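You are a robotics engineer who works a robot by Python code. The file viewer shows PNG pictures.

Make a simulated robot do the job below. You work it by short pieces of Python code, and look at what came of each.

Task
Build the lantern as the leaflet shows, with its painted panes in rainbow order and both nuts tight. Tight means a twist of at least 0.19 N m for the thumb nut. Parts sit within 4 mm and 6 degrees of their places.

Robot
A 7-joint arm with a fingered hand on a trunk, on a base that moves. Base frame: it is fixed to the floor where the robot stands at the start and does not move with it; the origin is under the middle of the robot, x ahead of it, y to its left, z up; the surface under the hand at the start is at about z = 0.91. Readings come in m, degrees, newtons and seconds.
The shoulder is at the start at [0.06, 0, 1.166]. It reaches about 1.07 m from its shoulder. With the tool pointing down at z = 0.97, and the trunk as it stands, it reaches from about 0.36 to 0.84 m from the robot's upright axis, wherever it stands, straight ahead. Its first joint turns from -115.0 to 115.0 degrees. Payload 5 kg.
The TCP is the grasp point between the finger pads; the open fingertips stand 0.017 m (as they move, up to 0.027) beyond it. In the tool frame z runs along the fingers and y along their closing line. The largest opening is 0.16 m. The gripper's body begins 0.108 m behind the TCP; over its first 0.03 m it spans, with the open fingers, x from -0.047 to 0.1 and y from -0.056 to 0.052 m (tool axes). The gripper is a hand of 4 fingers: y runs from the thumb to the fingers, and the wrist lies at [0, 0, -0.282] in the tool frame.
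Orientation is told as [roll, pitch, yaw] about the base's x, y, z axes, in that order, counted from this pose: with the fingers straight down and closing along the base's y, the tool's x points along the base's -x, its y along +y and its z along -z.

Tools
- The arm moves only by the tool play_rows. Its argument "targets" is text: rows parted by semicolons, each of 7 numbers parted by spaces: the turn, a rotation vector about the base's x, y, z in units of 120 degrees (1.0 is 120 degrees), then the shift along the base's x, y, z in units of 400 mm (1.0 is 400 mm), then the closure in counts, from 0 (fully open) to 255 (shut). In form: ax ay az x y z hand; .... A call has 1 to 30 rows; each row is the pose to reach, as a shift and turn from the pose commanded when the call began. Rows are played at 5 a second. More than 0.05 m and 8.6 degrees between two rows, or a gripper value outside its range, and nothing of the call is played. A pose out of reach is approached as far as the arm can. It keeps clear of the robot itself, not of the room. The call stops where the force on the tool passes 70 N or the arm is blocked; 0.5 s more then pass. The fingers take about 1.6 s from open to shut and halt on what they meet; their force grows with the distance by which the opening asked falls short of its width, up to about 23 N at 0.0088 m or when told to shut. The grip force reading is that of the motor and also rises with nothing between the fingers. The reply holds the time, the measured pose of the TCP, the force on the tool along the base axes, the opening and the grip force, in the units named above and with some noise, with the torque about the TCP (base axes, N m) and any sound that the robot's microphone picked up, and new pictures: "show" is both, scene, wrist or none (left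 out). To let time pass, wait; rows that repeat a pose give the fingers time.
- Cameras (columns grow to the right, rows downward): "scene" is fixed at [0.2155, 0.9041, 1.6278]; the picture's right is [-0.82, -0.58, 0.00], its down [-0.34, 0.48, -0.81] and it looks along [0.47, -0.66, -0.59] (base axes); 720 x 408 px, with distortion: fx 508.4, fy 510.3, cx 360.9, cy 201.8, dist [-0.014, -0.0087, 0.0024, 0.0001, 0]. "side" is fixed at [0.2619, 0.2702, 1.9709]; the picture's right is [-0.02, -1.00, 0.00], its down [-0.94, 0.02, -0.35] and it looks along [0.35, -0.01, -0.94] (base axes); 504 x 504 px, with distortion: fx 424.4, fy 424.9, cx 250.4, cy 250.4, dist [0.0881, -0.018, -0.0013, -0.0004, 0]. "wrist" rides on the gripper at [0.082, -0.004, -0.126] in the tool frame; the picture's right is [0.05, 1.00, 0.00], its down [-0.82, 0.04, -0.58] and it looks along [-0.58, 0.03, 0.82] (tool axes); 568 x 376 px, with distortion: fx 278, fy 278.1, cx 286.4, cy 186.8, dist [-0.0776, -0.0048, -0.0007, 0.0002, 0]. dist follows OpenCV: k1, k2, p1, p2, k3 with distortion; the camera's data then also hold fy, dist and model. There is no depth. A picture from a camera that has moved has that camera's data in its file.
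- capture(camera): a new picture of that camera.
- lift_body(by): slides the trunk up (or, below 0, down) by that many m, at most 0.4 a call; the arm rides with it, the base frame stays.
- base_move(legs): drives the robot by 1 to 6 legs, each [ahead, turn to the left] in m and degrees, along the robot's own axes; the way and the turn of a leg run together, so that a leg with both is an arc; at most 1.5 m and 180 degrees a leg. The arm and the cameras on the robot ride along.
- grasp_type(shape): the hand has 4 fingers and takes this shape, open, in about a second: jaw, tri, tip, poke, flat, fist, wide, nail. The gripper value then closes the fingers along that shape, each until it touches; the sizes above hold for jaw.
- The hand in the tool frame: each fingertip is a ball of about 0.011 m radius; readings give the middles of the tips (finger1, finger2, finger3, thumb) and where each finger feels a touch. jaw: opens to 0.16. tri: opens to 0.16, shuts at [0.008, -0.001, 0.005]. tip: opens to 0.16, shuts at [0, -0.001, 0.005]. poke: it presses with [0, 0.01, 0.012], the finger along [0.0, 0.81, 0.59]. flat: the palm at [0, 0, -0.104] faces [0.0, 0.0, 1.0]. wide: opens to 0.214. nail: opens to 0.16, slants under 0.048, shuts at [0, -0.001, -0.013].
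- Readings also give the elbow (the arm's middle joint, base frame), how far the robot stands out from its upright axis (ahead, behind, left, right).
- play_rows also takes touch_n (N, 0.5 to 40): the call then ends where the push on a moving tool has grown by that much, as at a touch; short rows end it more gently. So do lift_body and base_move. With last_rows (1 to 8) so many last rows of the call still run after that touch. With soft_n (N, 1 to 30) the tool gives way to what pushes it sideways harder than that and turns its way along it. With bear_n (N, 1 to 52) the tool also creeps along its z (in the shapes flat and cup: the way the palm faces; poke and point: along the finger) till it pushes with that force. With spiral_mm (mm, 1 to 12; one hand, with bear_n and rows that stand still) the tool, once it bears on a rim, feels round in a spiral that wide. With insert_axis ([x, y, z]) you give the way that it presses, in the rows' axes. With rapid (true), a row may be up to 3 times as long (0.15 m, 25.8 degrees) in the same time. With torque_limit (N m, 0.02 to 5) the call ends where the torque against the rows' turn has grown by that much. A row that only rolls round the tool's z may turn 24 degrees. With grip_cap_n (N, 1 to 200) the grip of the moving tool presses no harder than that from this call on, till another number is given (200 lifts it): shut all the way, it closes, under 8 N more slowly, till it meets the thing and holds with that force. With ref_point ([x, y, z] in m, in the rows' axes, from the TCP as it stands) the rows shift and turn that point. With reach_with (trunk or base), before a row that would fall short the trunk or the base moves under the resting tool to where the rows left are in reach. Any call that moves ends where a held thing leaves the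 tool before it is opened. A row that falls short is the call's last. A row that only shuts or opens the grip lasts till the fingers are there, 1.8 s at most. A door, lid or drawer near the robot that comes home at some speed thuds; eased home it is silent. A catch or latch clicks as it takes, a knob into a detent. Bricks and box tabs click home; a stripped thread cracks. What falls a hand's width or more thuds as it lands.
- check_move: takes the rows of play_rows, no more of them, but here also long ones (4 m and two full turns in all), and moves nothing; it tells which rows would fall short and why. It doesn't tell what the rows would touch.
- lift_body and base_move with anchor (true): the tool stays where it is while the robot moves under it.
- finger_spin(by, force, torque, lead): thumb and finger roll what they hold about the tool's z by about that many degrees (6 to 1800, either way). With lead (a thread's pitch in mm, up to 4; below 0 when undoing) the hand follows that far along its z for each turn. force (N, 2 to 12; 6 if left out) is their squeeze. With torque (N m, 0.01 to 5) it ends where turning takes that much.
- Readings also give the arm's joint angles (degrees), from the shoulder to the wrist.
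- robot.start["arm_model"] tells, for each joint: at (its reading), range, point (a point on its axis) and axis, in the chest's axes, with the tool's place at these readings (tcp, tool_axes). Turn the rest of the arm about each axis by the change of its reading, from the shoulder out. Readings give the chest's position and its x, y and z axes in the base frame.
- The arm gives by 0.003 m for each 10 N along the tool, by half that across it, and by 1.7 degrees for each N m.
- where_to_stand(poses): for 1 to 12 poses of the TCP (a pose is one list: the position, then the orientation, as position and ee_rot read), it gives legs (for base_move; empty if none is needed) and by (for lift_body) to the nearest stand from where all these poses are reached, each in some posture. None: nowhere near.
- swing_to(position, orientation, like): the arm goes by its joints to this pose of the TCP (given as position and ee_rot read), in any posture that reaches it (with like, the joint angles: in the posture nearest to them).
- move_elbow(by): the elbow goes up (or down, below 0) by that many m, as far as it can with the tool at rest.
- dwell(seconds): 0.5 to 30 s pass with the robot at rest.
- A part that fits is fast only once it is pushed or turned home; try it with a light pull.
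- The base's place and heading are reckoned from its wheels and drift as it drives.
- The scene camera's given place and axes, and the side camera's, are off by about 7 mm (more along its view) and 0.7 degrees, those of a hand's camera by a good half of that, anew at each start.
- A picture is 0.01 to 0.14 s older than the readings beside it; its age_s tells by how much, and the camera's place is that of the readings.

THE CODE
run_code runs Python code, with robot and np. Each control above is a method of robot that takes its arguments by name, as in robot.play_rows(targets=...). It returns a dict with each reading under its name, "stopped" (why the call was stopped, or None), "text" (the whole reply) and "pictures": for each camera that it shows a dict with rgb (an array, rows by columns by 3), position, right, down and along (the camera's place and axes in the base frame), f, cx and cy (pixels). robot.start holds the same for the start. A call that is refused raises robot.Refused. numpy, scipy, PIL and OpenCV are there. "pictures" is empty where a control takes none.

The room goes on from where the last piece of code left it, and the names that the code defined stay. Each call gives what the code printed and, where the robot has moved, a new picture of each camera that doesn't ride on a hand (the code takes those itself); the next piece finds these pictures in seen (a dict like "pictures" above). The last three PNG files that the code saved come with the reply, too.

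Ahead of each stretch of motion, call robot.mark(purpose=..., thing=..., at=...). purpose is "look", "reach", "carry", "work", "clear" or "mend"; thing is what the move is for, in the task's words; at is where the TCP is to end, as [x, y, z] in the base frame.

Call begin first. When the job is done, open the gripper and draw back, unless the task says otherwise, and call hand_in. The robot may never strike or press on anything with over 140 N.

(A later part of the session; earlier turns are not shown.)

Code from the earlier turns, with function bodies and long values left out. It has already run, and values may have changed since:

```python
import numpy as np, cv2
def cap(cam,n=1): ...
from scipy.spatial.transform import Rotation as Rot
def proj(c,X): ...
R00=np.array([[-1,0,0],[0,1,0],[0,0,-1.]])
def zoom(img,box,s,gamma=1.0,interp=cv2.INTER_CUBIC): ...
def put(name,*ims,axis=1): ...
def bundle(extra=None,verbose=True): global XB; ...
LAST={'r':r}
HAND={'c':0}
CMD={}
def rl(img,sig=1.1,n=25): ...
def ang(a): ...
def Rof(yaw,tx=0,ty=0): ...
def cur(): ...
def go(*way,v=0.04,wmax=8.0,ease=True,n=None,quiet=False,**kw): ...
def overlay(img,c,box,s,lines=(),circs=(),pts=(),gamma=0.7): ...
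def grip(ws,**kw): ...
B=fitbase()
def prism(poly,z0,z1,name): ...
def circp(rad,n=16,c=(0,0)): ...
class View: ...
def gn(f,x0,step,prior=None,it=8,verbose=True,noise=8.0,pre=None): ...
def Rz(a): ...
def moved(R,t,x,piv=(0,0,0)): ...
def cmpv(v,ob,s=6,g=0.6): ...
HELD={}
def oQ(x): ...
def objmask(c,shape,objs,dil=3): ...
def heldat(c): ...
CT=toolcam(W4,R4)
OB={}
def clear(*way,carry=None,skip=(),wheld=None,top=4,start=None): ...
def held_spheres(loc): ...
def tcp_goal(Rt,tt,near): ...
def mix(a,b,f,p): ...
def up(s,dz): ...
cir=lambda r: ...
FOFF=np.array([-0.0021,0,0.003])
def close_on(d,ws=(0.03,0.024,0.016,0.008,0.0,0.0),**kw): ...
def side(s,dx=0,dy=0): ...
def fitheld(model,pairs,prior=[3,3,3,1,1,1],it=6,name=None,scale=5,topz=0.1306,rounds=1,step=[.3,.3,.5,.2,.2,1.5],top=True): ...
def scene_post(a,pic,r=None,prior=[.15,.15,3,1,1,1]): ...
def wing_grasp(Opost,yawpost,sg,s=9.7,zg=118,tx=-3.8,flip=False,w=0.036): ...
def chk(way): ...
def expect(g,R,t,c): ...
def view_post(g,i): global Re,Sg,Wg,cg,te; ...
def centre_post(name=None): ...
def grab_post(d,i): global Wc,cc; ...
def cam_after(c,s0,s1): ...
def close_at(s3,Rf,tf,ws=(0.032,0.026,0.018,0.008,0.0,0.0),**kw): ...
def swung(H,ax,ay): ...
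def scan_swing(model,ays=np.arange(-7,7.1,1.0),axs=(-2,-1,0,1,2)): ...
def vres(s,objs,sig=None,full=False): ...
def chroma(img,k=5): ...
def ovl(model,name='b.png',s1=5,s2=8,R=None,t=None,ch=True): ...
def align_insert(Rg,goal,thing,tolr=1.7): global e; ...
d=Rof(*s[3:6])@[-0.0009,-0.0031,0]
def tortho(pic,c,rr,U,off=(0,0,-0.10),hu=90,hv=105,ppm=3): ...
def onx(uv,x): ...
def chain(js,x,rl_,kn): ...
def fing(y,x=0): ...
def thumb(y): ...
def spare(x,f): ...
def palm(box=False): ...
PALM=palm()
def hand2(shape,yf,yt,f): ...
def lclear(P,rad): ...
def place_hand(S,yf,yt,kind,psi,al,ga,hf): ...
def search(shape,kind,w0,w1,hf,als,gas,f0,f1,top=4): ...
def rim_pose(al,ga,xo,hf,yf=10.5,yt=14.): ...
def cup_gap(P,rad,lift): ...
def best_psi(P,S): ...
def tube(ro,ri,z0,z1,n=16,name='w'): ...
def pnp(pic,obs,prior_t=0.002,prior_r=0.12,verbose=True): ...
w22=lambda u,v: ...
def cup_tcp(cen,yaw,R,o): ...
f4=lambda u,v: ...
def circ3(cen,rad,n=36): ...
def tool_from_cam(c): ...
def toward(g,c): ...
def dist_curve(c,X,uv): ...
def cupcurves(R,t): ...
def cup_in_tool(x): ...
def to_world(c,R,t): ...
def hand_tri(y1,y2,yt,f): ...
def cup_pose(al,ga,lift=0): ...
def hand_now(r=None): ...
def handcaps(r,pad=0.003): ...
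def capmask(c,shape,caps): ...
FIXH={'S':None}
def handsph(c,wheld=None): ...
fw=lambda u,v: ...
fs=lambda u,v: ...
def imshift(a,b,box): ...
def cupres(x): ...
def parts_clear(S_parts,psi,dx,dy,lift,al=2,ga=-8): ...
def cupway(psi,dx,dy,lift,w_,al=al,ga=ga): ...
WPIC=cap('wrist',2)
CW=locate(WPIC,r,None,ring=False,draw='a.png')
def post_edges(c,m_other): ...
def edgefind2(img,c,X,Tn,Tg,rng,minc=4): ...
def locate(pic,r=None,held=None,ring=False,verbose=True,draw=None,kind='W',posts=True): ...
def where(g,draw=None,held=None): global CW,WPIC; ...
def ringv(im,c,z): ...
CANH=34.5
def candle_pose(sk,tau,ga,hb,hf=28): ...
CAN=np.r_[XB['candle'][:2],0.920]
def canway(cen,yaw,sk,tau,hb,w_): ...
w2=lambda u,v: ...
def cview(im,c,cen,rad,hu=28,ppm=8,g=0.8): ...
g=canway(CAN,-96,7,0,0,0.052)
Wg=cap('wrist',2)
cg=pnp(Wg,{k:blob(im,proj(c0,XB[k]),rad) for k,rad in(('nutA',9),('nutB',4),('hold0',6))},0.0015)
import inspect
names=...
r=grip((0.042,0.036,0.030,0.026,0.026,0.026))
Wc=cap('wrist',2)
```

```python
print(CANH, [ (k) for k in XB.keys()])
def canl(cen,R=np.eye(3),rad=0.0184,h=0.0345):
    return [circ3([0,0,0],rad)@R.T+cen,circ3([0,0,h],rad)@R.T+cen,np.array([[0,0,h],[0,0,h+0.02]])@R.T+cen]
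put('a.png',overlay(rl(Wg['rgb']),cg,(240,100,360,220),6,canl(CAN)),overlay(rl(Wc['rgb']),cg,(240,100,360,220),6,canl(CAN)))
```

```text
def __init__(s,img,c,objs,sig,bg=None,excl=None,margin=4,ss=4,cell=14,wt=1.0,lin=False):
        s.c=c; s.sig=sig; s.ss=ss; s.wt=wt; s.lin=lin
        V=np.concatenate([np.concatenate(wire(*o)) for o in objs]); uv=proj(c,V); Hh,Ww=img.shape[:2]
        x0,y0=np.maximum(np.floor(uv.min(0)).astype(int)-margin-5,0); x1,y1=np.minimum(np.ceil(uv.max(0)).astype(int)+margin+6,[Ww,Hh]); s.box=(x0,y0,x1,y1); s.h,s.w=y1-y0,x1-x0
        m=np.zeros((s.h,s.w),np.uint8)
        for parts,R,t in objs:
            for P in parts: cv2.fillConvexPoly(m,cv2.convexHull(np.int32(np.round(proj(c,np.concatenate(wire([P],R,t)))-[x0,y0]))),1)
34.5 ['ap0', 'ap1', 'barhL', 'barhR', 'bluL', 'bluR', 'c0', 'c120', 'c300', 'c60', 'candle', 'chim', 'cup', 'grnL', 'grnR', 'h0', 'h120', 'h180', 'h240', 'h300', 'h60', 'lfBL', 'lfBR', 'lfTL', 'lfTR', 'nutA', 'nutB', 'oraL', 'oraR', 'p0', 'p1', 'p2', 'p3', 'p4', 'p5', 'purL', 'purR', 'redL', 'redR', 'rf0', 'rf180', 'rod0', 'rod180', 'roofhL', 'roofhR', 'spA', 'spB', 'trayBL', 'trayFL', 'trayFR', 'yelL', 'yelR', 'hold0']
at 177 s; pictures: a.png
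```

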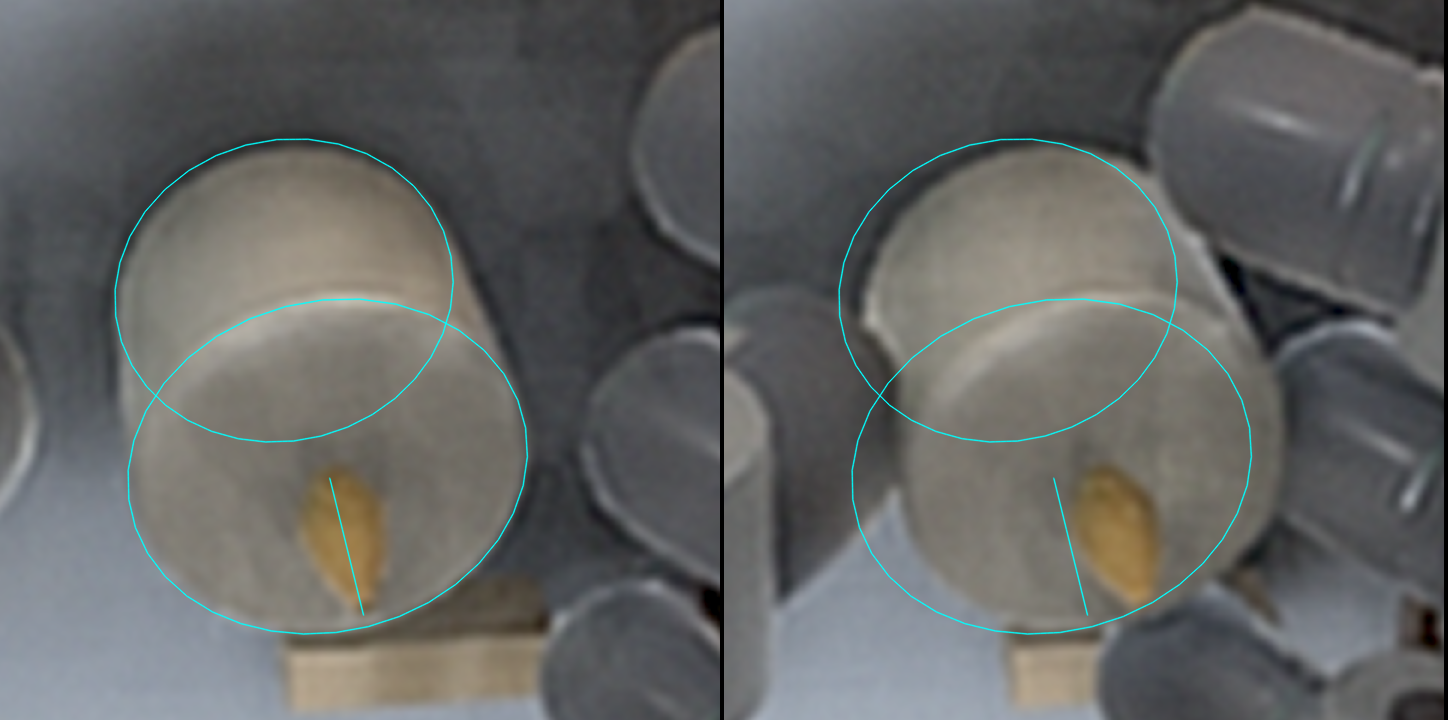

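```python
CM=[prism(circp(18.3,24),0,34.5,'c'),prism(circp(3.6,8),37,49,'f')]
def fitcan(pic,c,R0,t0,prior=[3,3,2,3,3,0.01],name='a.png',r=None):
    r=r or LAST['r']; sh=pic['rgb'].shape
    o=lambda x:[(CM,*moved(R0,t0,np.r_[x,0],(0,0,0.028)))]
    Rt=c['R']@CT['R'].T; pt=c['t']-Rt@CT['t']+Rt@FOFF
    rr=dict(position=pt,ee_rot=Rot.from_matrix(Rt@R00.T).as_euler('xyz',degrees=True),fingertips=r['fingertips'])
    ex=capmask(c,sh,handcaps(rr,0.001))&~objmask(c,sh,[([dict(CM[0],z=(0.033,0.0345))],R0,t0)],0)
    v=View(pic['rgb'],c,o(np.zeros(5)),1.15,excl=ex,margin=4,cell=6,ss=3)
    x,_=gn(lambda x:v.res(o(x)),np.zeros(5),[.3,.3,.5,.5,.5],prior=prior[:5],it=7,pre=lambda x:v.reweight(o(x),10))
    R,t=o(x)[0][1:]
    uv=proj(c,t+R@[0,0,0.02]).astype(int); box=(uv[0]-55,uv[1]-55,uv[0]+55,uv[1]+55)
    put(name,*cmpv(v,o(x),6),overlay(rl(pic['rgb']),c,box,5,canl(t,R)))
    return R,t
Rc_,tc_=fitcan(Wc,cg,np.eye(3),CAN+Rz(-96)@[0,0.0038,0])
print(np.degrees(Rot.from_matrix(Rz(-96).T@Rc_@Rz(-96)).as_rotvec()),Rz(-96).T@(tc_-CAN)*1e3)
```

```text
fit [  2.43  -9.36 -11.66   0.07   0.7 ] sd [0.07 0.17 0.24 0.21 0.18] rms 2.74 it 6
[-0.703  -0.0074 -0.    ] [  9.0601   6.8548 -11.6601]
at 177 s; pictures: a.png
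```

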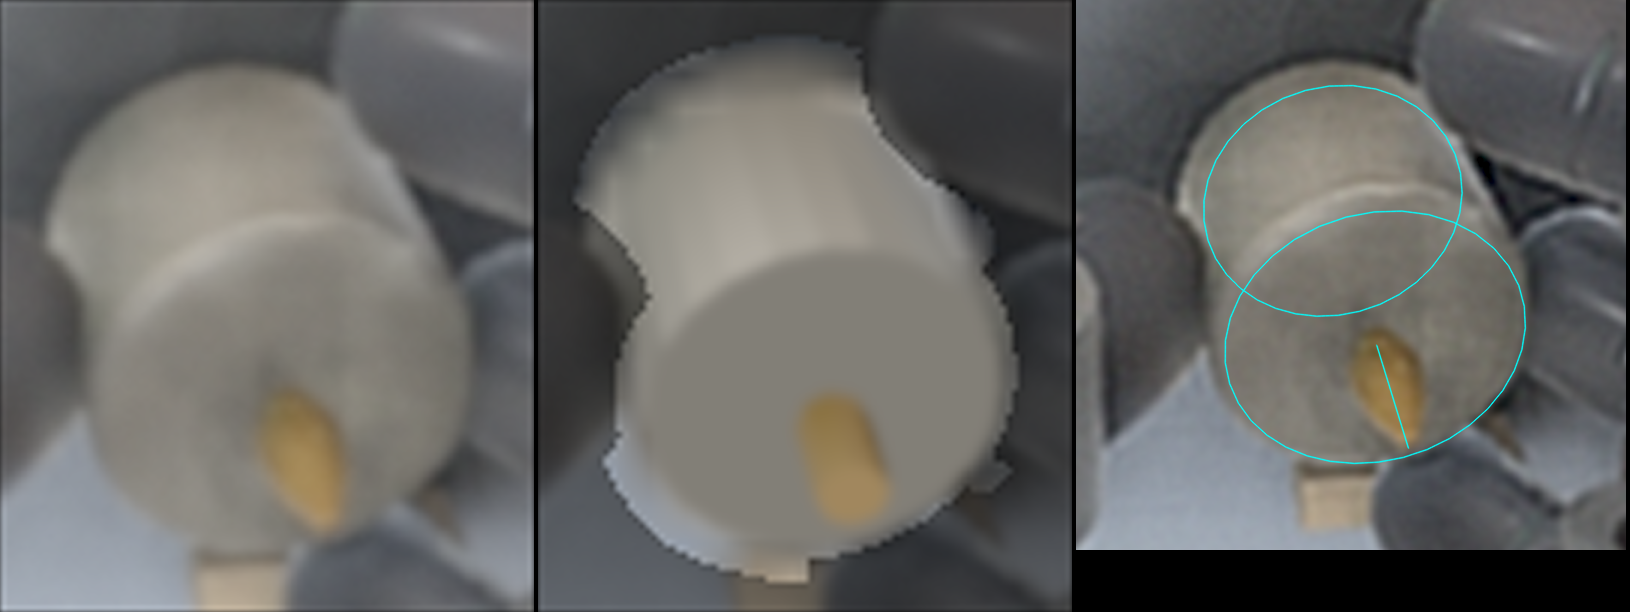

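```python
CM=[prism(circp(18.3,24),0,34.5,'c')]
def fitcan(pic,c,R0,t0,prior=[2,2,0.1,3,3],name='a.png',r=None):
    r=r or LAST['r']; sh=pic['rgb'].shape
    o=lambda x:[(CM,*moved(R0,t0,np.r_[x,0],(0,0,0.028)))]
    Rt=c['R']@CT['R'].T; pt=c['t']-Rt@CT['t']+Rt@FOFF
    rr=dict(position=pt,ee_rot=Rot.from_matrix(Rt@R00.T).as_euler('xyz',degrees=True),fingertips=r['fingertips'])
    ex=capmask(c,sh,handcaps(rr,0.001))&~objmask(c,sh,[([dict(CM[0],z=(0.033,0.0345))],R0,t0)],0)
    ex|=objmask(c,sh,[([prism(circp(5,8),36,52,'f')],R0,t0)],1)
    v=View(pic['rgb'],c,o(np.zeros(5)),1.15,excl=ex,margin=4,cell=8,ss=3)
    x,_=gn(lambda x:v.res(o(x)),np.zeros(5),[.3,.3,.5,.5,.5],prior=prior[:5],it=7,pre=lambda x:v.reweight(o(x),10))
    R,t=o(x)[0][1:]
    uv=proj(c,t+R@[0,0,0.02]).astype(int); box=(uv[0]-55,uv[1]-55,uv[0]+55,uv[1]+55)
    put(name,*cmpv(v,o(x),6),overlay(rl(pic['rgb']),c,box,5,canl(t,R)))
    return R,t
for nm,pic,t0 in(('a.png',Wg,CAN),('b.png',Wc,CAN+Rz(-96)@[0,0.0038,0])):
    Rc_,tc_=fitcan(pic,cg,np.eye(3),t0,name=nm)
    print(np.degrees(Rot.from_matrix(Rz(-96).T@Rc_@Rz(-96)).as_rotvec()),Rz(-96).T@(tc_-CAN)*1e3)
```

```text
fit [ 1.03 -1.2  -0.41  1.98  2.92] sd [0.05 0.07 0.09 0.14 0.21] rms 2.57 it 5
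[-3.1127  1.6635 -0.    ] [ 0.2745 -0.3695 -0.3569]
fit [ 0.54 -1.27 -0.48  2.68  3.53] sd [0.05 0.07 0.09 0.16 0.24] rms 2.53 it 5
[-3.7923  2.2987  0.    ] [ 0.0853  2.6215 -0.3942]
at 177 s; pictures: a.png, b.png
```

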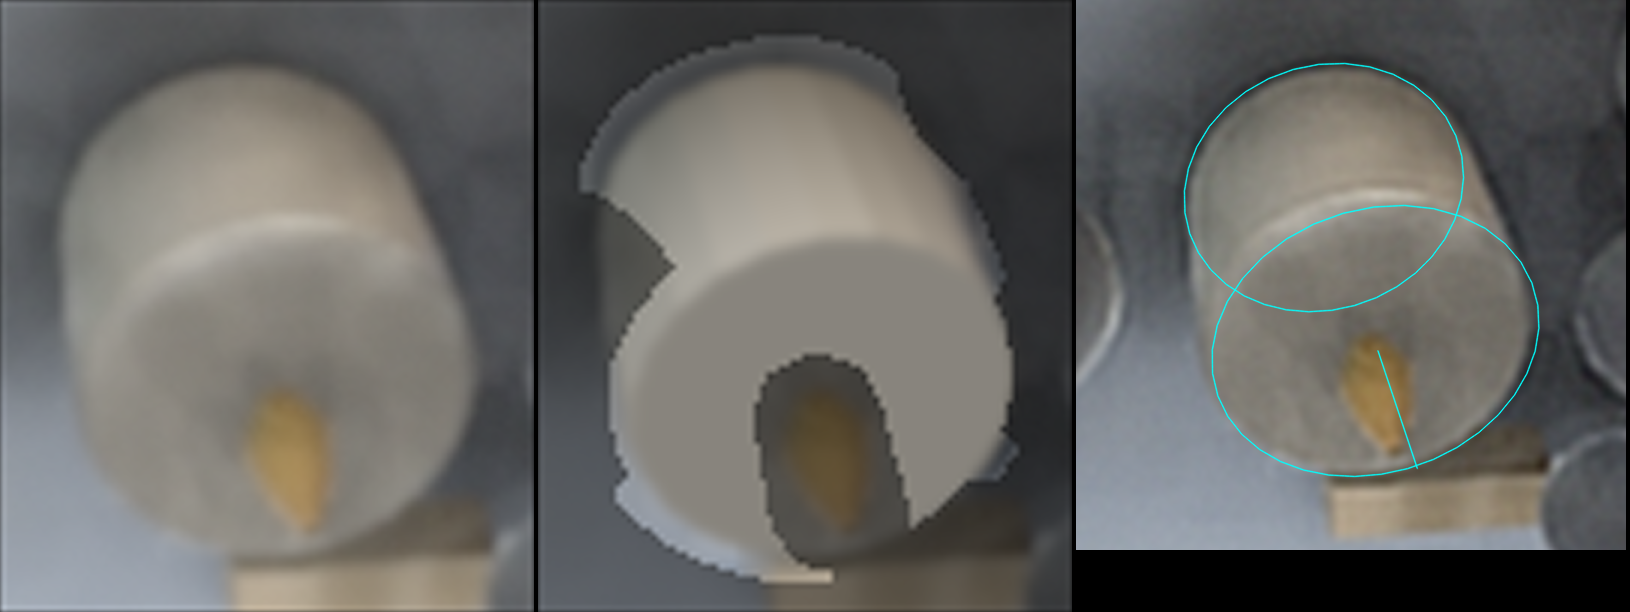

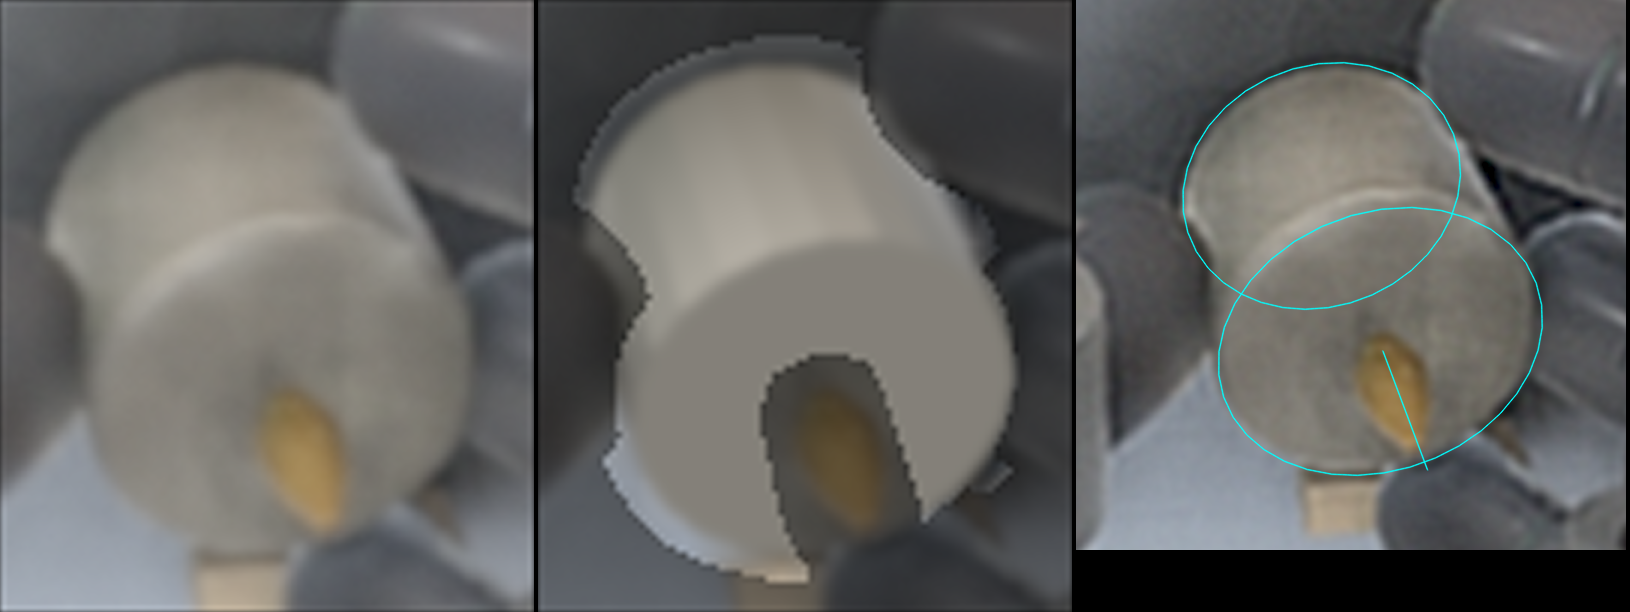

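```python
Rc_=Rz(-96)@Rot.from_euler('x',-0.7,degrees=True).as_matrix(); tc_=CAN+Rz(-96)@[0.0001,0.0028,0]
HELD['R'],HELD['t']=cg['R'].T@Rc_,cg['R'].T@(tc_-cg['t'])
print('candle in tool',(CT['R']@HELD['t']+CT['t']-FOFF)*1e3, FOFF)
def cangoal(tau,hb,dy=0,psi=0):
    R=Rz(B[3]+psi)@Rot.from_euler('x',tau,degrees=True).as_matrix(); t=B[:3]+Rz(B[3])@[0.0003,0.0006+dy*1e-3,hb*1e-3]
    return tcp_goal(R,t,B[3]),R,t
def lcl(s,S):
    P=s[:3]+(S[:,:3]*1e-3+FOFF)@Rof(*s[3:6]).T; P=(P-B[:3])@Rz(B[3])*1e3
    return lclear(P,S[:,3]),P
def parts_now(dw=0):
    T=np.array(LAST['r']['fingertips'])*1e3
    if dw==0: return dict(palm=PALM,thumb=thumb(-T[3][1]),f2=fing(T[1][1]),f1=fing(T[0][1],30),f3=fing(T[2][1],-30))
    return dict(palm=PALM,thumb=thumb(dw/2+13),f2=fing(dw/2+10.5),f1=fing(dw/2+10.5,30),f3=fing(dw/2+10.5,-30))
for tau in(6,8,10,12.5,14):
  for hb in(8,11,14):
    s,R,t=cangoal(tau,hb); o=[]
    for dw in(0,44):
        o.append({k:int(round(min(lcl(up(s,z),S)[0].min() for z in np.arange(0,0.15,0.004)))) for k,S in parts_now(dw).items()})
    print(tau,hb,s[3:6].round(1),o)
```

```text
candle in tool [ 0.1352 -0.1425 30.0226] [-0.0021  0.      0.003 ]
6 8 [-102.2  -13.6   -0.2] [{'palm': 10, 'thumb': 8, 'f2': 14, 'f1': 4, 'f3': 4}, {'palm': 10, 'thumb': 9, 'f2': 14, 'f1': -1, 'f3': -2}]
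6 11 [-102.2  -13.6   -0.2] [{'palm': 12, 'thumb': 8, 'f2': 14, 'f1': 4, 'f3': 4}, {'palm': 12, 'thumb': 9, 'f2': 14, 'f1': -1, 'f3': -2}]
6 14 [-102.2  -13.6   -0.2] [{'palm': 14, 'thumb': 8, 'f2': 14, 'f1': 4, 'f3': 4}, {'palm': 14, 'thumb': 9, 'f2': 14, 'f1': -1, 'f3': -2}]
8 8 [-102.2  -15.6   -0.2] [{'palm': 9, 'thumb': 8, 'f2': 16, 'f1': 7, 'f3': 7}, {'palm': 9, 'thumb': 10, 'f2': 16, 'f1': 2, 'f3': 2}]
8 11 [-102.2  -15.6   -0.2] [{'palm': 11, 'thumb': 8, 'f2': 16, 'f1': 7, 'f3': 7}, {'palm': 11, 'thumb': 10, 'f2': 16, 'f1': 2, 'f3': 2}]
8 14 [-102.2  -15.6   -0.2] [{'palm': 13, 'thumb': 8, 'f2': 16, 'f1': 7, 'f3': 7}, {'palm': 13, 'thumb': 10, 'f2': 16, 'f1': 2, 'f3': 2}]
10 8 [-102.2  -17.6   -0.2] [{'palm': 7, 'thumb': 9, 'f2': 18, 'f1': 11, 'f3': 11}, {'palm': 7, 'thumb': 10, 'f2': 18, 'f1': 5, 'f3': 5}]
10 11 [-102.2  -17.6   -0.2] [{'palm': 10, 'thumb': 9, 'f2': 18, 'f1': 11, 'f3': 11}, {'palm': 10, 'thumb': 10, 'f2': 18, 'f1': 5, 'f3': 5}]
10 14 [-102.2  -17.6   -0.2] [{'palm': 12, 'thumb': 9, 'f2': 18, 'f1': 11, 'f3': 11}, {'palm': 12, 'thumb': 10, 'f2': 18, 'f1': 5, 'f3': 5}]
12.5 8 [-102.2  -20.1   -0.3] [{'palm': 5, 'thumb': 9, 'f2': 22, 'f1': 15, 'f3': 15}, {'palm': 5, 'thumb': 10, 'f2': 20, 'f1': 7, 'f3': 7}]
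12.5 11 [-102.2  -20.1   -0.3] [{'palm': 7, 'thumb': 9, 'f2': 22, 'f1': 15, 'f3': 15}, {'palm': 7, 'thumb': 10, 'f2': 20, 'f1': 7, 'f3': 7}]
12.5 14 [-102.2  -20.1   -0.3] [{'palm': 10, 'thumb': 9, 'f2': 22, 'f1': 15, 'f3': 15}, {'palm': 10, 'thumb': 10, 'f2': 20, 'f1': 7, 'f3': 7}]
14 8 [-102.2  -21.6   -0.3] [{'palm': 3, 'thumb': 10, 'f2': 23, 'f1': 17, 'f3': 17}, {'palm': 3, 'thumb': 10, 'f2': 22, 'f1': 9, 'f3': 9}]
14 11 [-102.2  -21.6   -0.3] [{'palm': 6, 'thumb': 10, 'f2': 23, 'f1': 17, 'f3': 17}, {'palm': 6, 'thumb': 10, 'f2': 22, 'f1': 9, 'f3': 9}]
14 14 [-102.2  -21.6   -0.3] [{'palm': 9, 'thumb': 10, 'f2': 23, 'f1': 17, 'f3': 17}, {'palm': 9, 'thumb': 10, 'f2': 22, 'f1': 9, 'f3': 9}]
at 177 s; pictures: none, as the robot has not moved
```

```python
OB.pop('candle',None)
g,Rg,tg=cangoal(10.5,10)
FIXH['S']=hand_now()
S=hand_now(); _,P=lcl(g,S); rr=np.hypot(P[:,0],P[:,1]); d=np.hypot(np.maximum(rr-22.5,0),np.maximum(P[:,2]-18.3,0))-S[:,3]; print('rim clearance',d.min().round(1))
CS=held_spheres(np.array([[0,0,z,0.0185] for z in(0.012,0.022)]+[[*(0.012*ang(a)[:2]),0.006,0.0065] for a in range(0,360,45)]))
s0=cur()
w1=up(s0,0.04); w2=mix(s0,g,0.3,[0.555,0.30,1.10]); w3=mix(s0,g,0.7,[0.575,0.43,1.165]); w4=mix(s0,g,1,[g[0]-0.02,g[1]-0.02,1.165]); w5=up(g,0.15); w6=up(g,0.10)
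for w in(w1,w2,w3,w4,w5,w6): w[6]=s0[6]
print(g,w5)
clear(w1,w2,w3,w4,w5,w6,carry=CS,skip=('table',),top=6); chk([w1,w2,w3,w4,w5,w6,g])
```

```text
rim clearance -0.1
[   0.6499    0.5728    0.9703 -102.2426  -18.1336   -0.2474  214.    ] [   0.6499    0.5728    1.1203 -102.2426  -18.1336   -0.2474  214.    ]
clear: hand-roof 3mm @0.00 [-2.0, 30.0, 8.0]; held-rod0 9mm @0.69 [-2.0, 13.0, 29.0]; hand-blkB 10mm @0.00 [-32.0, 18.0, 8.0]; hand-post300 10mm @0.99 [-13.0, -45.0, -13.0]; hand-post240 11mm @0.99 [8.0, -45.0, -13.0]; hand-blkA 13mm @0.00 [28.0, 19.0, 8.0]
every row is in reach
at 177 s; pictures: scene, side
```

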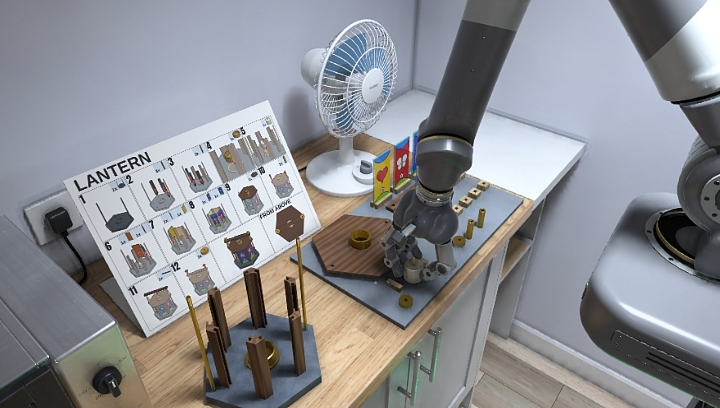

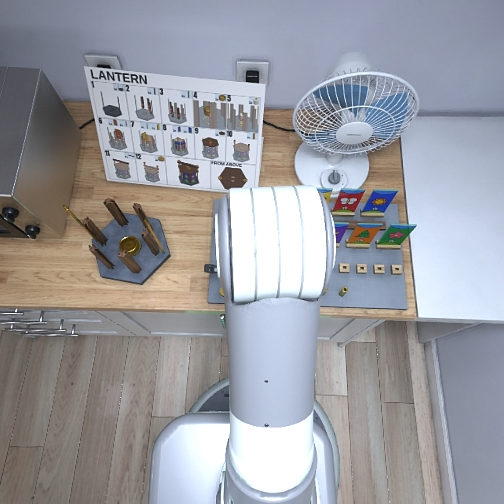

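```python
g,Rg,tg=cangoal(10.5,11.5)
w1=up(s0,0.04); w2=mix(s0,g,0.3,[0.555,0.30,1.11]); w3=mix(s0,g,0.7,[0.57,0.44,1.18]); w4=mix(s0,g,1,[g[0]-0.025,g[1]-0.015,1.175]); w5=up(g,0.16); w6=up(g,0.125)
for w in(w1,w2,w3,w4,w5,w6): w[6]=s0[6]
m=clear(w1,w2,w3,w4,w5,w6,carry=CS,skip=('table','roof'),top=6)
if m>0.008:
    robot.mark(purpose='carry',thing='candle',at=[float(v) for v in g[:3]])
    r=go(w1,w2,w3,w4,w5,w6,v=0.03,ease='soft')
    print(r['fingertips'],r['touch'])
    where(g,draw='b.png',held=CM)
    R,t=heldat(CW); uv=proj(CW,t+R@[0,0,0.02]).astype(int)
    put('a.png',overlay(rl(WPIC['rgb']),CW,(uv[0]-55,uv[1]-55,uv[0]+55,uv[1]+55),6,canl(t,R)),overlay(rl(Wc['rgb']),CW,(uv[0]-55,uv[1]-55,uv[0]+55,uv[1]+55),6,canl(t,R)))
```

```text
clear: hand-blkB 10mm @0.00 [-32.0, 18.0, 8.0]; hand-blkA 13mm @0.00 [28.0, 19.0, 8.0]; held-blkB 18mm @0.00 [-14.0, 1.0, 27.0]; held-rod0 22mm @0.72 [-2.0, 13.0, 29.0]; held-blkA 23mm @0.00 [10.0, 1.0, 27.0]; hand-post300 29mm @0.99 [-2.0, -27.0, 3.0]
{'stopped': None, 'time': 181.7, 'position': [0.6511, 0.5739, 1.0979], 'ee_rot': [18.0, -0.3, -102.3], 'force': [0.5, 0.7, -0.2], 'torque': [0.01, 0.01, 0.0], 'grip_width': 0.0281, 'finger_force': 5.6}
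[[0.0304, 0.0195, 0.0055], [-0.0006, 0.0281, 0.0073], [-0.0306, 0.0209, 0.0046], [0.0, -0.0264, 0.0039]] [None, [-0.0001, 0.02, 0.0062], None, [0.0005, -0.0157, 0.0051]]
locate: n 82 med err 0.36 d [-0.4  0.2  0.6] [-0.13  0.   -0.09] sd [0.4 0.5 0.5]
off [ -1.1   0.8 125. ] [ 0.11  0.31 -0.15]
at 182 s; pictures: scene, side, b.png, a.png
```

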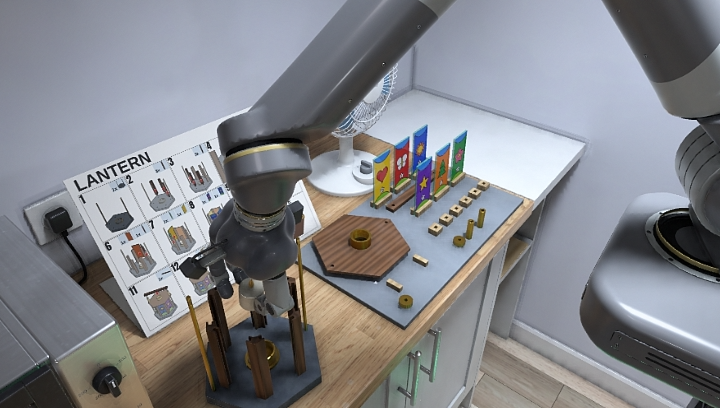

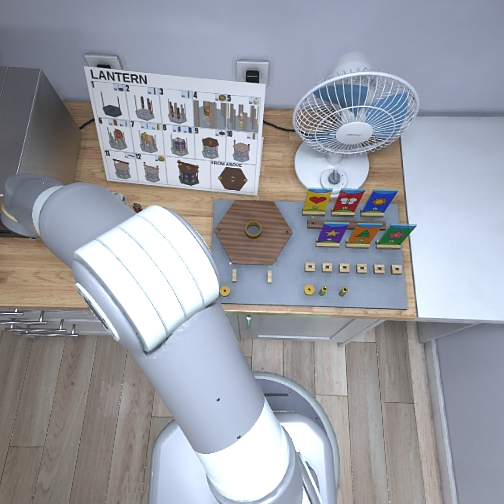

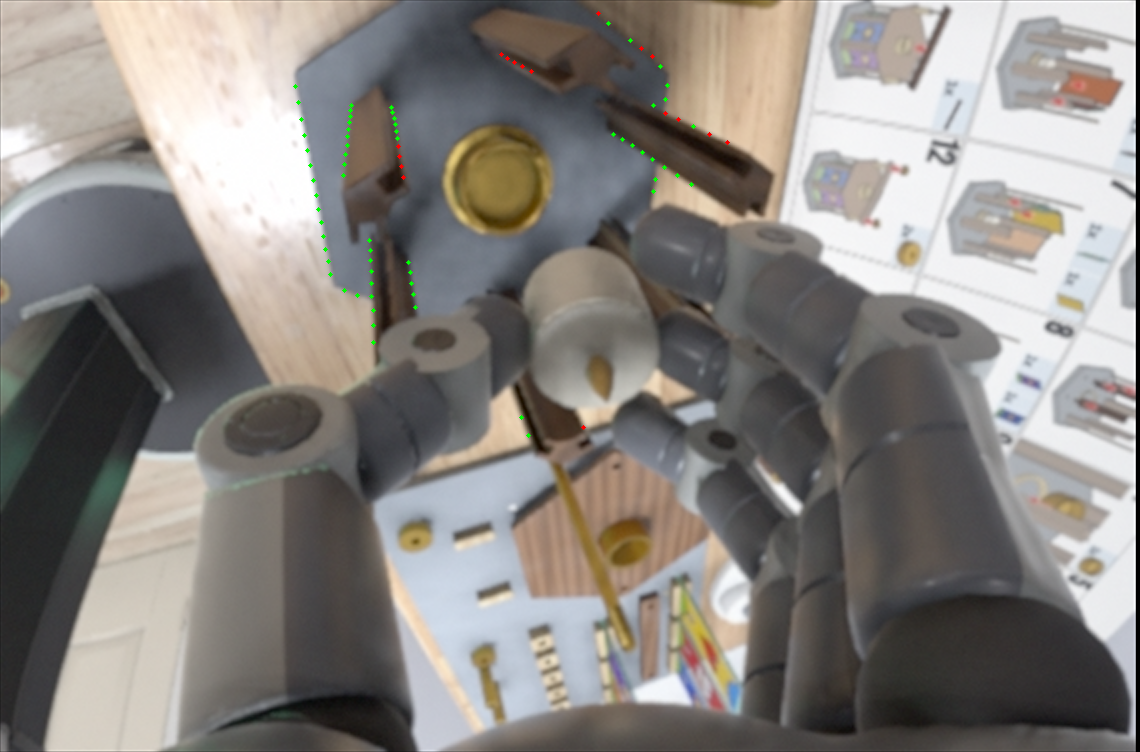

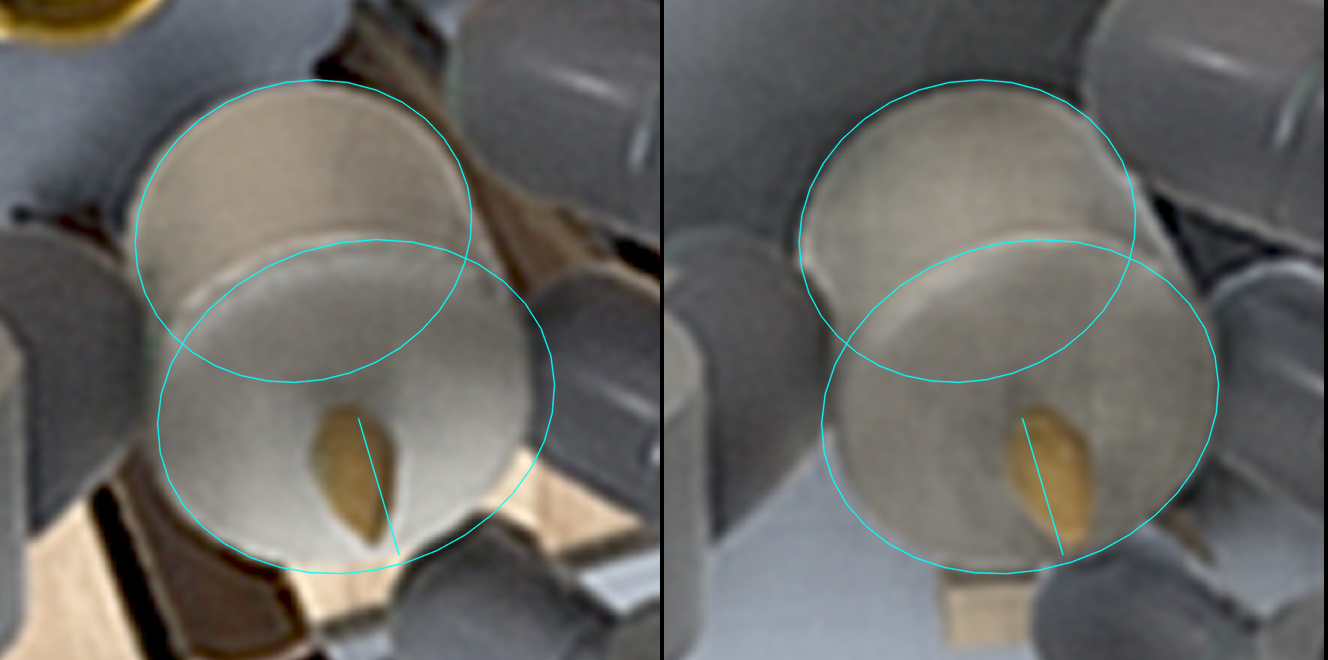

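```python
HELD['R'],HELD['t']=moved(HELD['R'],HELD['t'],[0,0,0,0,0,0])
R,t=heldat(CW); Q=Rz(B[3]); Rn=Q@Rot.from_euler('x',1.5,degrees=True).as_matrix()@Q.T@R; tn=t+Q@[0,-0.001,0]
HELD['R'],HELD['t']=CW['R'].T@Rn,CW['R'].T@(tn-CW['t'])
print('tilt now',np.degrees(Rot.from_matrix(Q.T@Rn).as_rotvec()))
g,Rg,tg=cangoal(12.0,11.5); print(g); g[3:6]=cur()[3:6]
print({k:round(min(lcl(up(g,z),S)[0].min() for z in np.arange(0,0.15,0.004)),1) for k,S in parts_now().items()})
s=toward(g,CW)
r=go(up(s,0.10),up(s,0.016),v=0.005,ease=False,touch_n=3)
where(g,draw='b.png',held=CM)
R,t=heldat(CW); uv=proj(CW,t+R@[0,0,0.02]).astype(int); cupc=B[:3]+Q@[0.0003,0.0006,0.0183]
print('candle bottom',Q.T@(t-cupc)*1e3)
put('a.png',overlay(rl(WPIC['rgb']),CW,(uv[0]-70,uv[1]-70,uv[0]+55,uv[1]+55),6,canl(t,R)+[circ3(cupc,0.020),circ3(cupc,0.0225)]))
```

```text
tilt now [11.6863 -0.1402  0.0785]
[   0.6509    0.5726    0.9718 -102.2393  -18.1336   -0.2456  214.    ]
{'palm': np.float64(9.5), 'thumb': np.float64(8.7), 'f2': np.float64(18.7), 'f1': np.float64(10.1), 'f3': np.float64(9.4)}
{'stopped': None, 'time': 186.6, 'position': [0.6504, 0.5714, 0.9885], 'ee_rot': [17.8, -0.3, -102.3], 'force': [0.3, 0.2, 0.5], 'torque': [-0.01, -0.06, -0.01], 'grip_width': 0.0278, 'finger_force': 5.2}
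locate: n 57 med err 0.31 d [-0.4 -1.4  0.4] [-0.07  0.05 -0.13] sd [0.3 0.2 0.4]
off [ 0.2 -0.2 16.4] [ 0.06  0.27 -0.17]
candle bottom [ 0.2432 -0.3886  9.547 ]
at 187 s; pictures: scene, side, b.png, a.png
```

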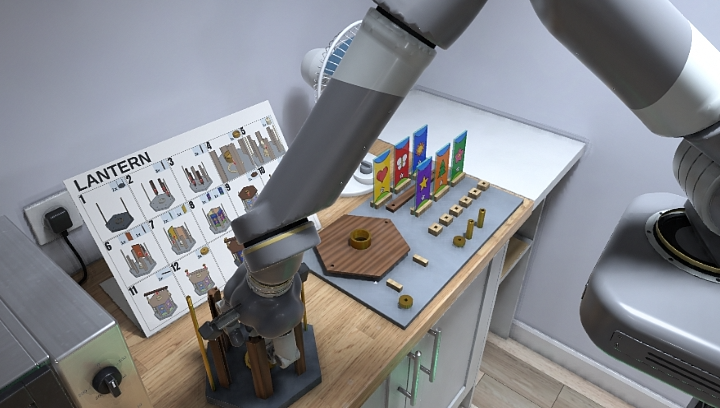

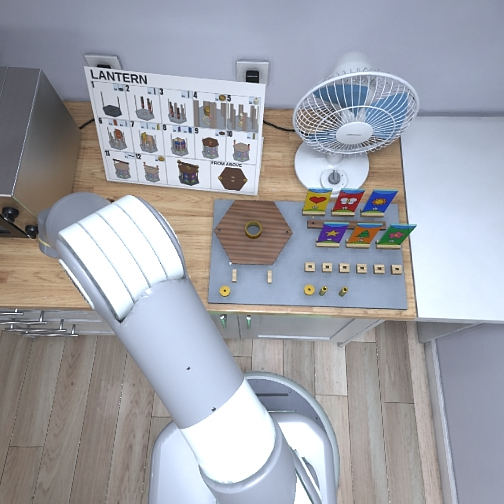

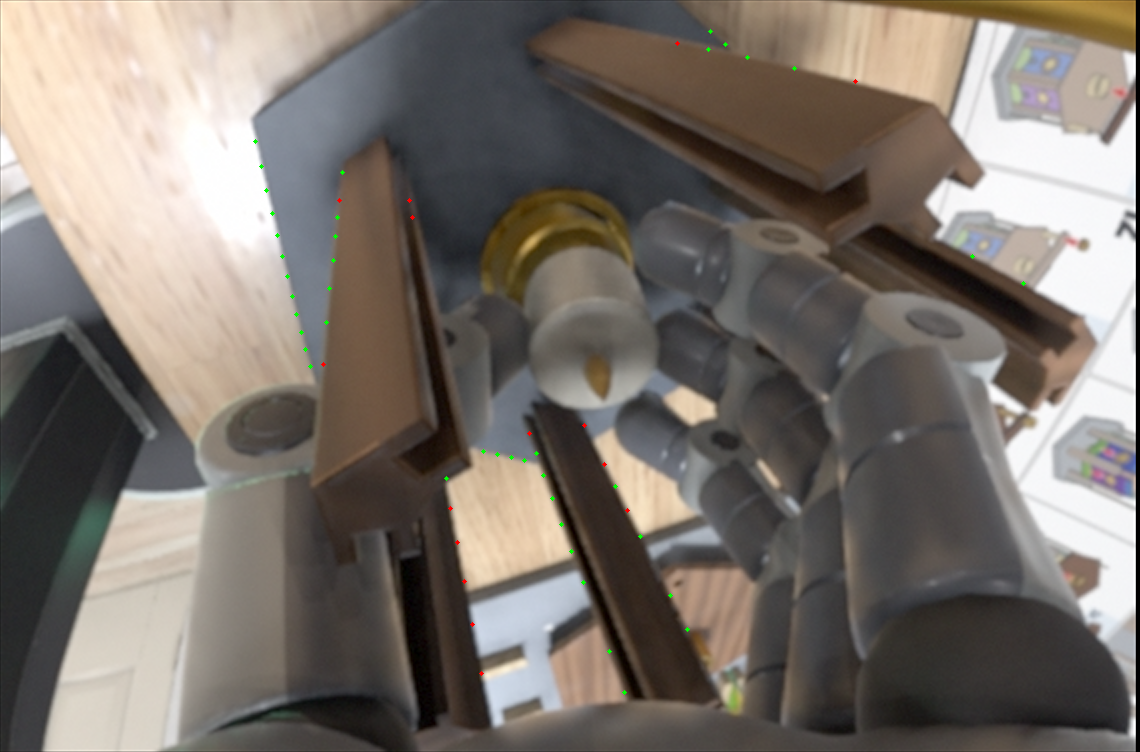

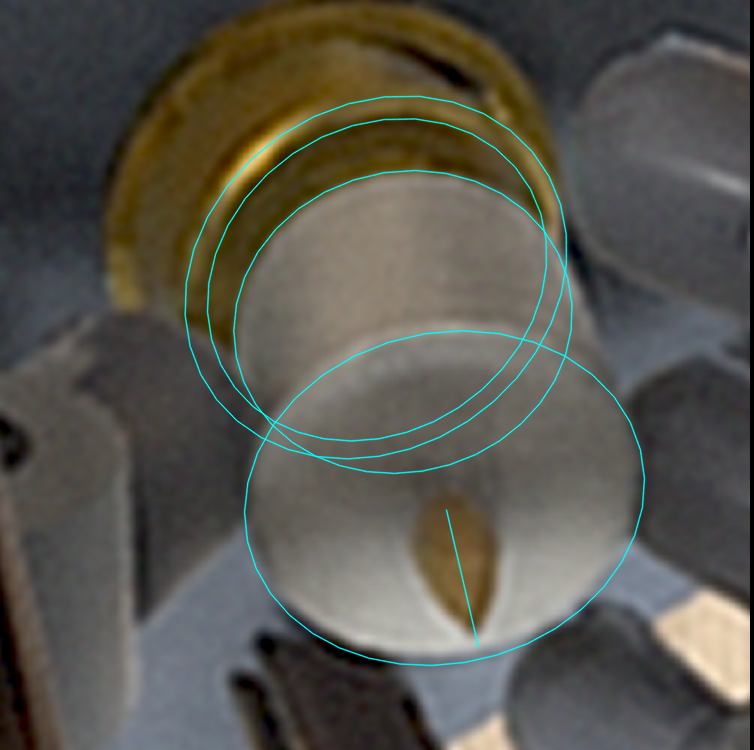

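```python
s=toward(g,CW); s[:3]+=Q@[0,0.0008,0]
r=go(up(s,0.008),s,v=0.003,ease=False,touch_n=2.5)
print(r['fingertips'],r['touch'])
where(g,held=CM)
R,t=heldat(CW); uv=proj(CW,t+R@[0,0,0.02]).astype(int)
print('candle bottom',Q.T@(t-cupc)*1e3)
put('a.png',overlay(rl(WPIC['rgb']),CW,(uv[0]-70,uv[1]-70,uv[0]+55,uv[1]+55),6,canl(t,R)+[circ3(cupc,0.020),circ3(cupc,0.0225)]),zoom(rl(WPIC['rgb']),(uv[0]-70,uv[1]-70,uv[0]+55,uv[1]+55),6,0.7))
```

```text
{'stopped': None, 'time': 188.3, 'position': [0.6502, 0.5716, 0.9706], 'ee_rot': [17.8, -0.3, -102.3], 'force': [-0.1, 0.1, 0.5], 'torque': [0.01, 0.03, 0.02], 'grip_width': 0.0278, 'finger_force': 4.9}
[[0.0299, 0.0204, 0.0054], [-0.0006, 0.0281, 0.0073], [-0.0306, 0.0209, 0.0046], [-0.0004, -0.0268, 0.0042]] [None, [0.0, 0.0202, 0.0065], None, [0.0005, -0.0163, 0.0054]]
locate: n 50 med err 0.40 d [1.2 0.3 0.3] [-0.08  0.05 -0.07] sd [0.2 0.2 0.3]
off [ 0.3  0.9 -1. ] [ 0.17  0.31 -0.16]
candle bottom [ 0.3434  0.7195 -7.836 ]
at 188 s; pictures: scene, side, a.png
```

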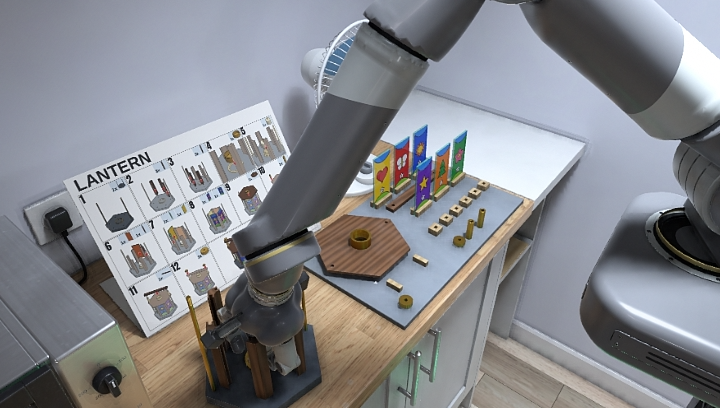

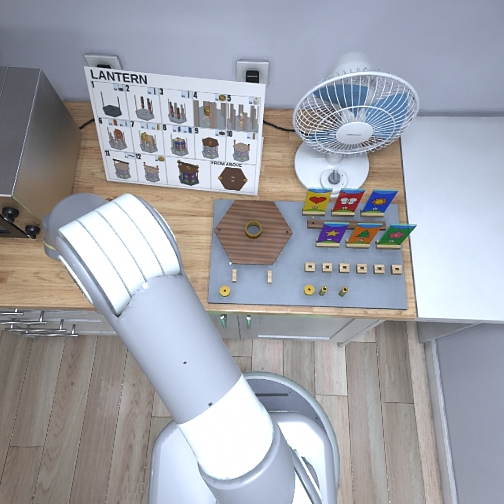

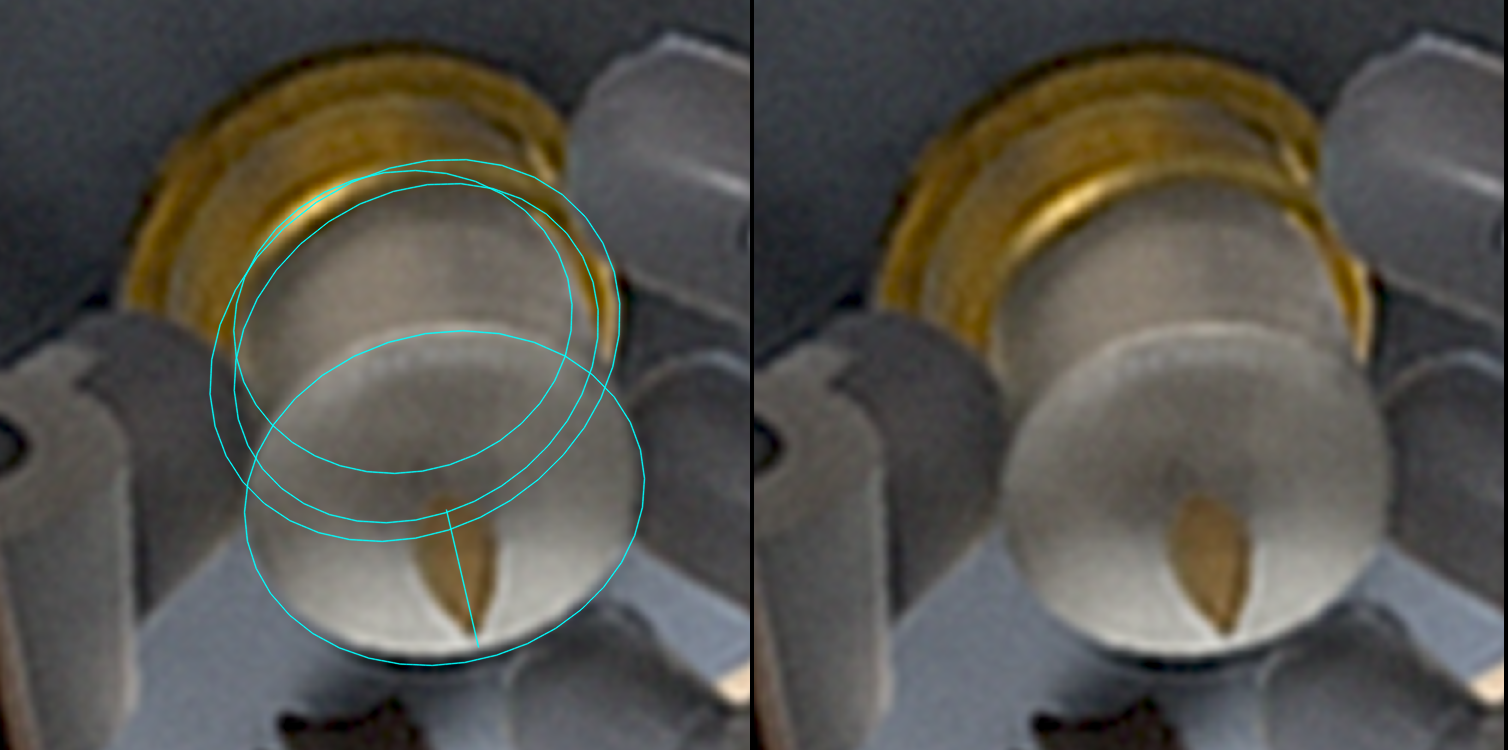

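```python
robot.mark(purpose='clear',thing='candle',at=[float(v) for v in CMD['p']+[0,0,0.15]])
r=grip((0.036,0.043))
print(r['text'][-600:])
where(g)
t=B[:3]+Q@[0.0003,0.0006,0.0027]
put('a.png',overlay(rl(WPIC['rgb']),CW,(uv[0]-70,uv[1]-70,uv[0]+55,uv[1]+55),6,canl(t)+[circ3(cupc,0.020),circ3(cupc,0.0225)]),zoom(rl(WPIC['rgb']),(uv[0]-70,uv[1]-70,uv[0]+55,uv[1]+55),6,0.7))
```

```text
{'stopped': None, 'time': 189.8, 'position': [0.6501, 0.5716, 0.971], 'ee_rot': [17.8, -0.3, -102.3], 'force': [-0.4, -0.6, 0.1], 'torque': [0.0, 0.0, 0.01], 'grip_width': 0.0414, 'finger_force': 0.1}
[[0.0298, 0.0315, 0.0058], [-0.0001, 0.0317, 0.0076], [-0.0299, 0.0318, 0.0057], [0.0005, -0.0352, 0.0048]] {}
rque: [0.0, 0.0, 0.01]
grip_width: 0.0414
finger_force: 0.1
shape: jaw
fingertips: [[0.0298, 0.0315, 0.0058], [-0.0001, 0.0317, 0.0076], [-0.0299, 0.0318, 0.0057], [0.0005, -0.0352, 0.0048]]
joint angles: [-29.0, 47.2, 14.4, 102.8, -63.2, 34.9, 87.8]
elbow: [0.4153, 0.3983, 1.5509]
joints allow a turn about the tool's z of: [190.0, -260.0]
trunk travel left (down, up): [-0.924, 0.066]
robot x, y, heading: [0.0871, 0.25, -1.3]
stands out: [0.626, 0.302, 0.45, 0.345]
chest position: [0.0874, 0.2491, 1.315]
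chest axes: [[0.9998, -0.0186, -0.0001], [0.0186, 0.9998, -0.0002], [0.0001, 0.0002, 1.0]]
locate: n 50 med err 0.36 d [1.1 0.1 0.3] [-0.09  0.05 -0.08] sd [0.3 0.2 0.3]
off [ 0.2  0.8 -0.7] [ 0.17  0.28 -0.13]
at 190 s; pictures: scene, side, a.png
```

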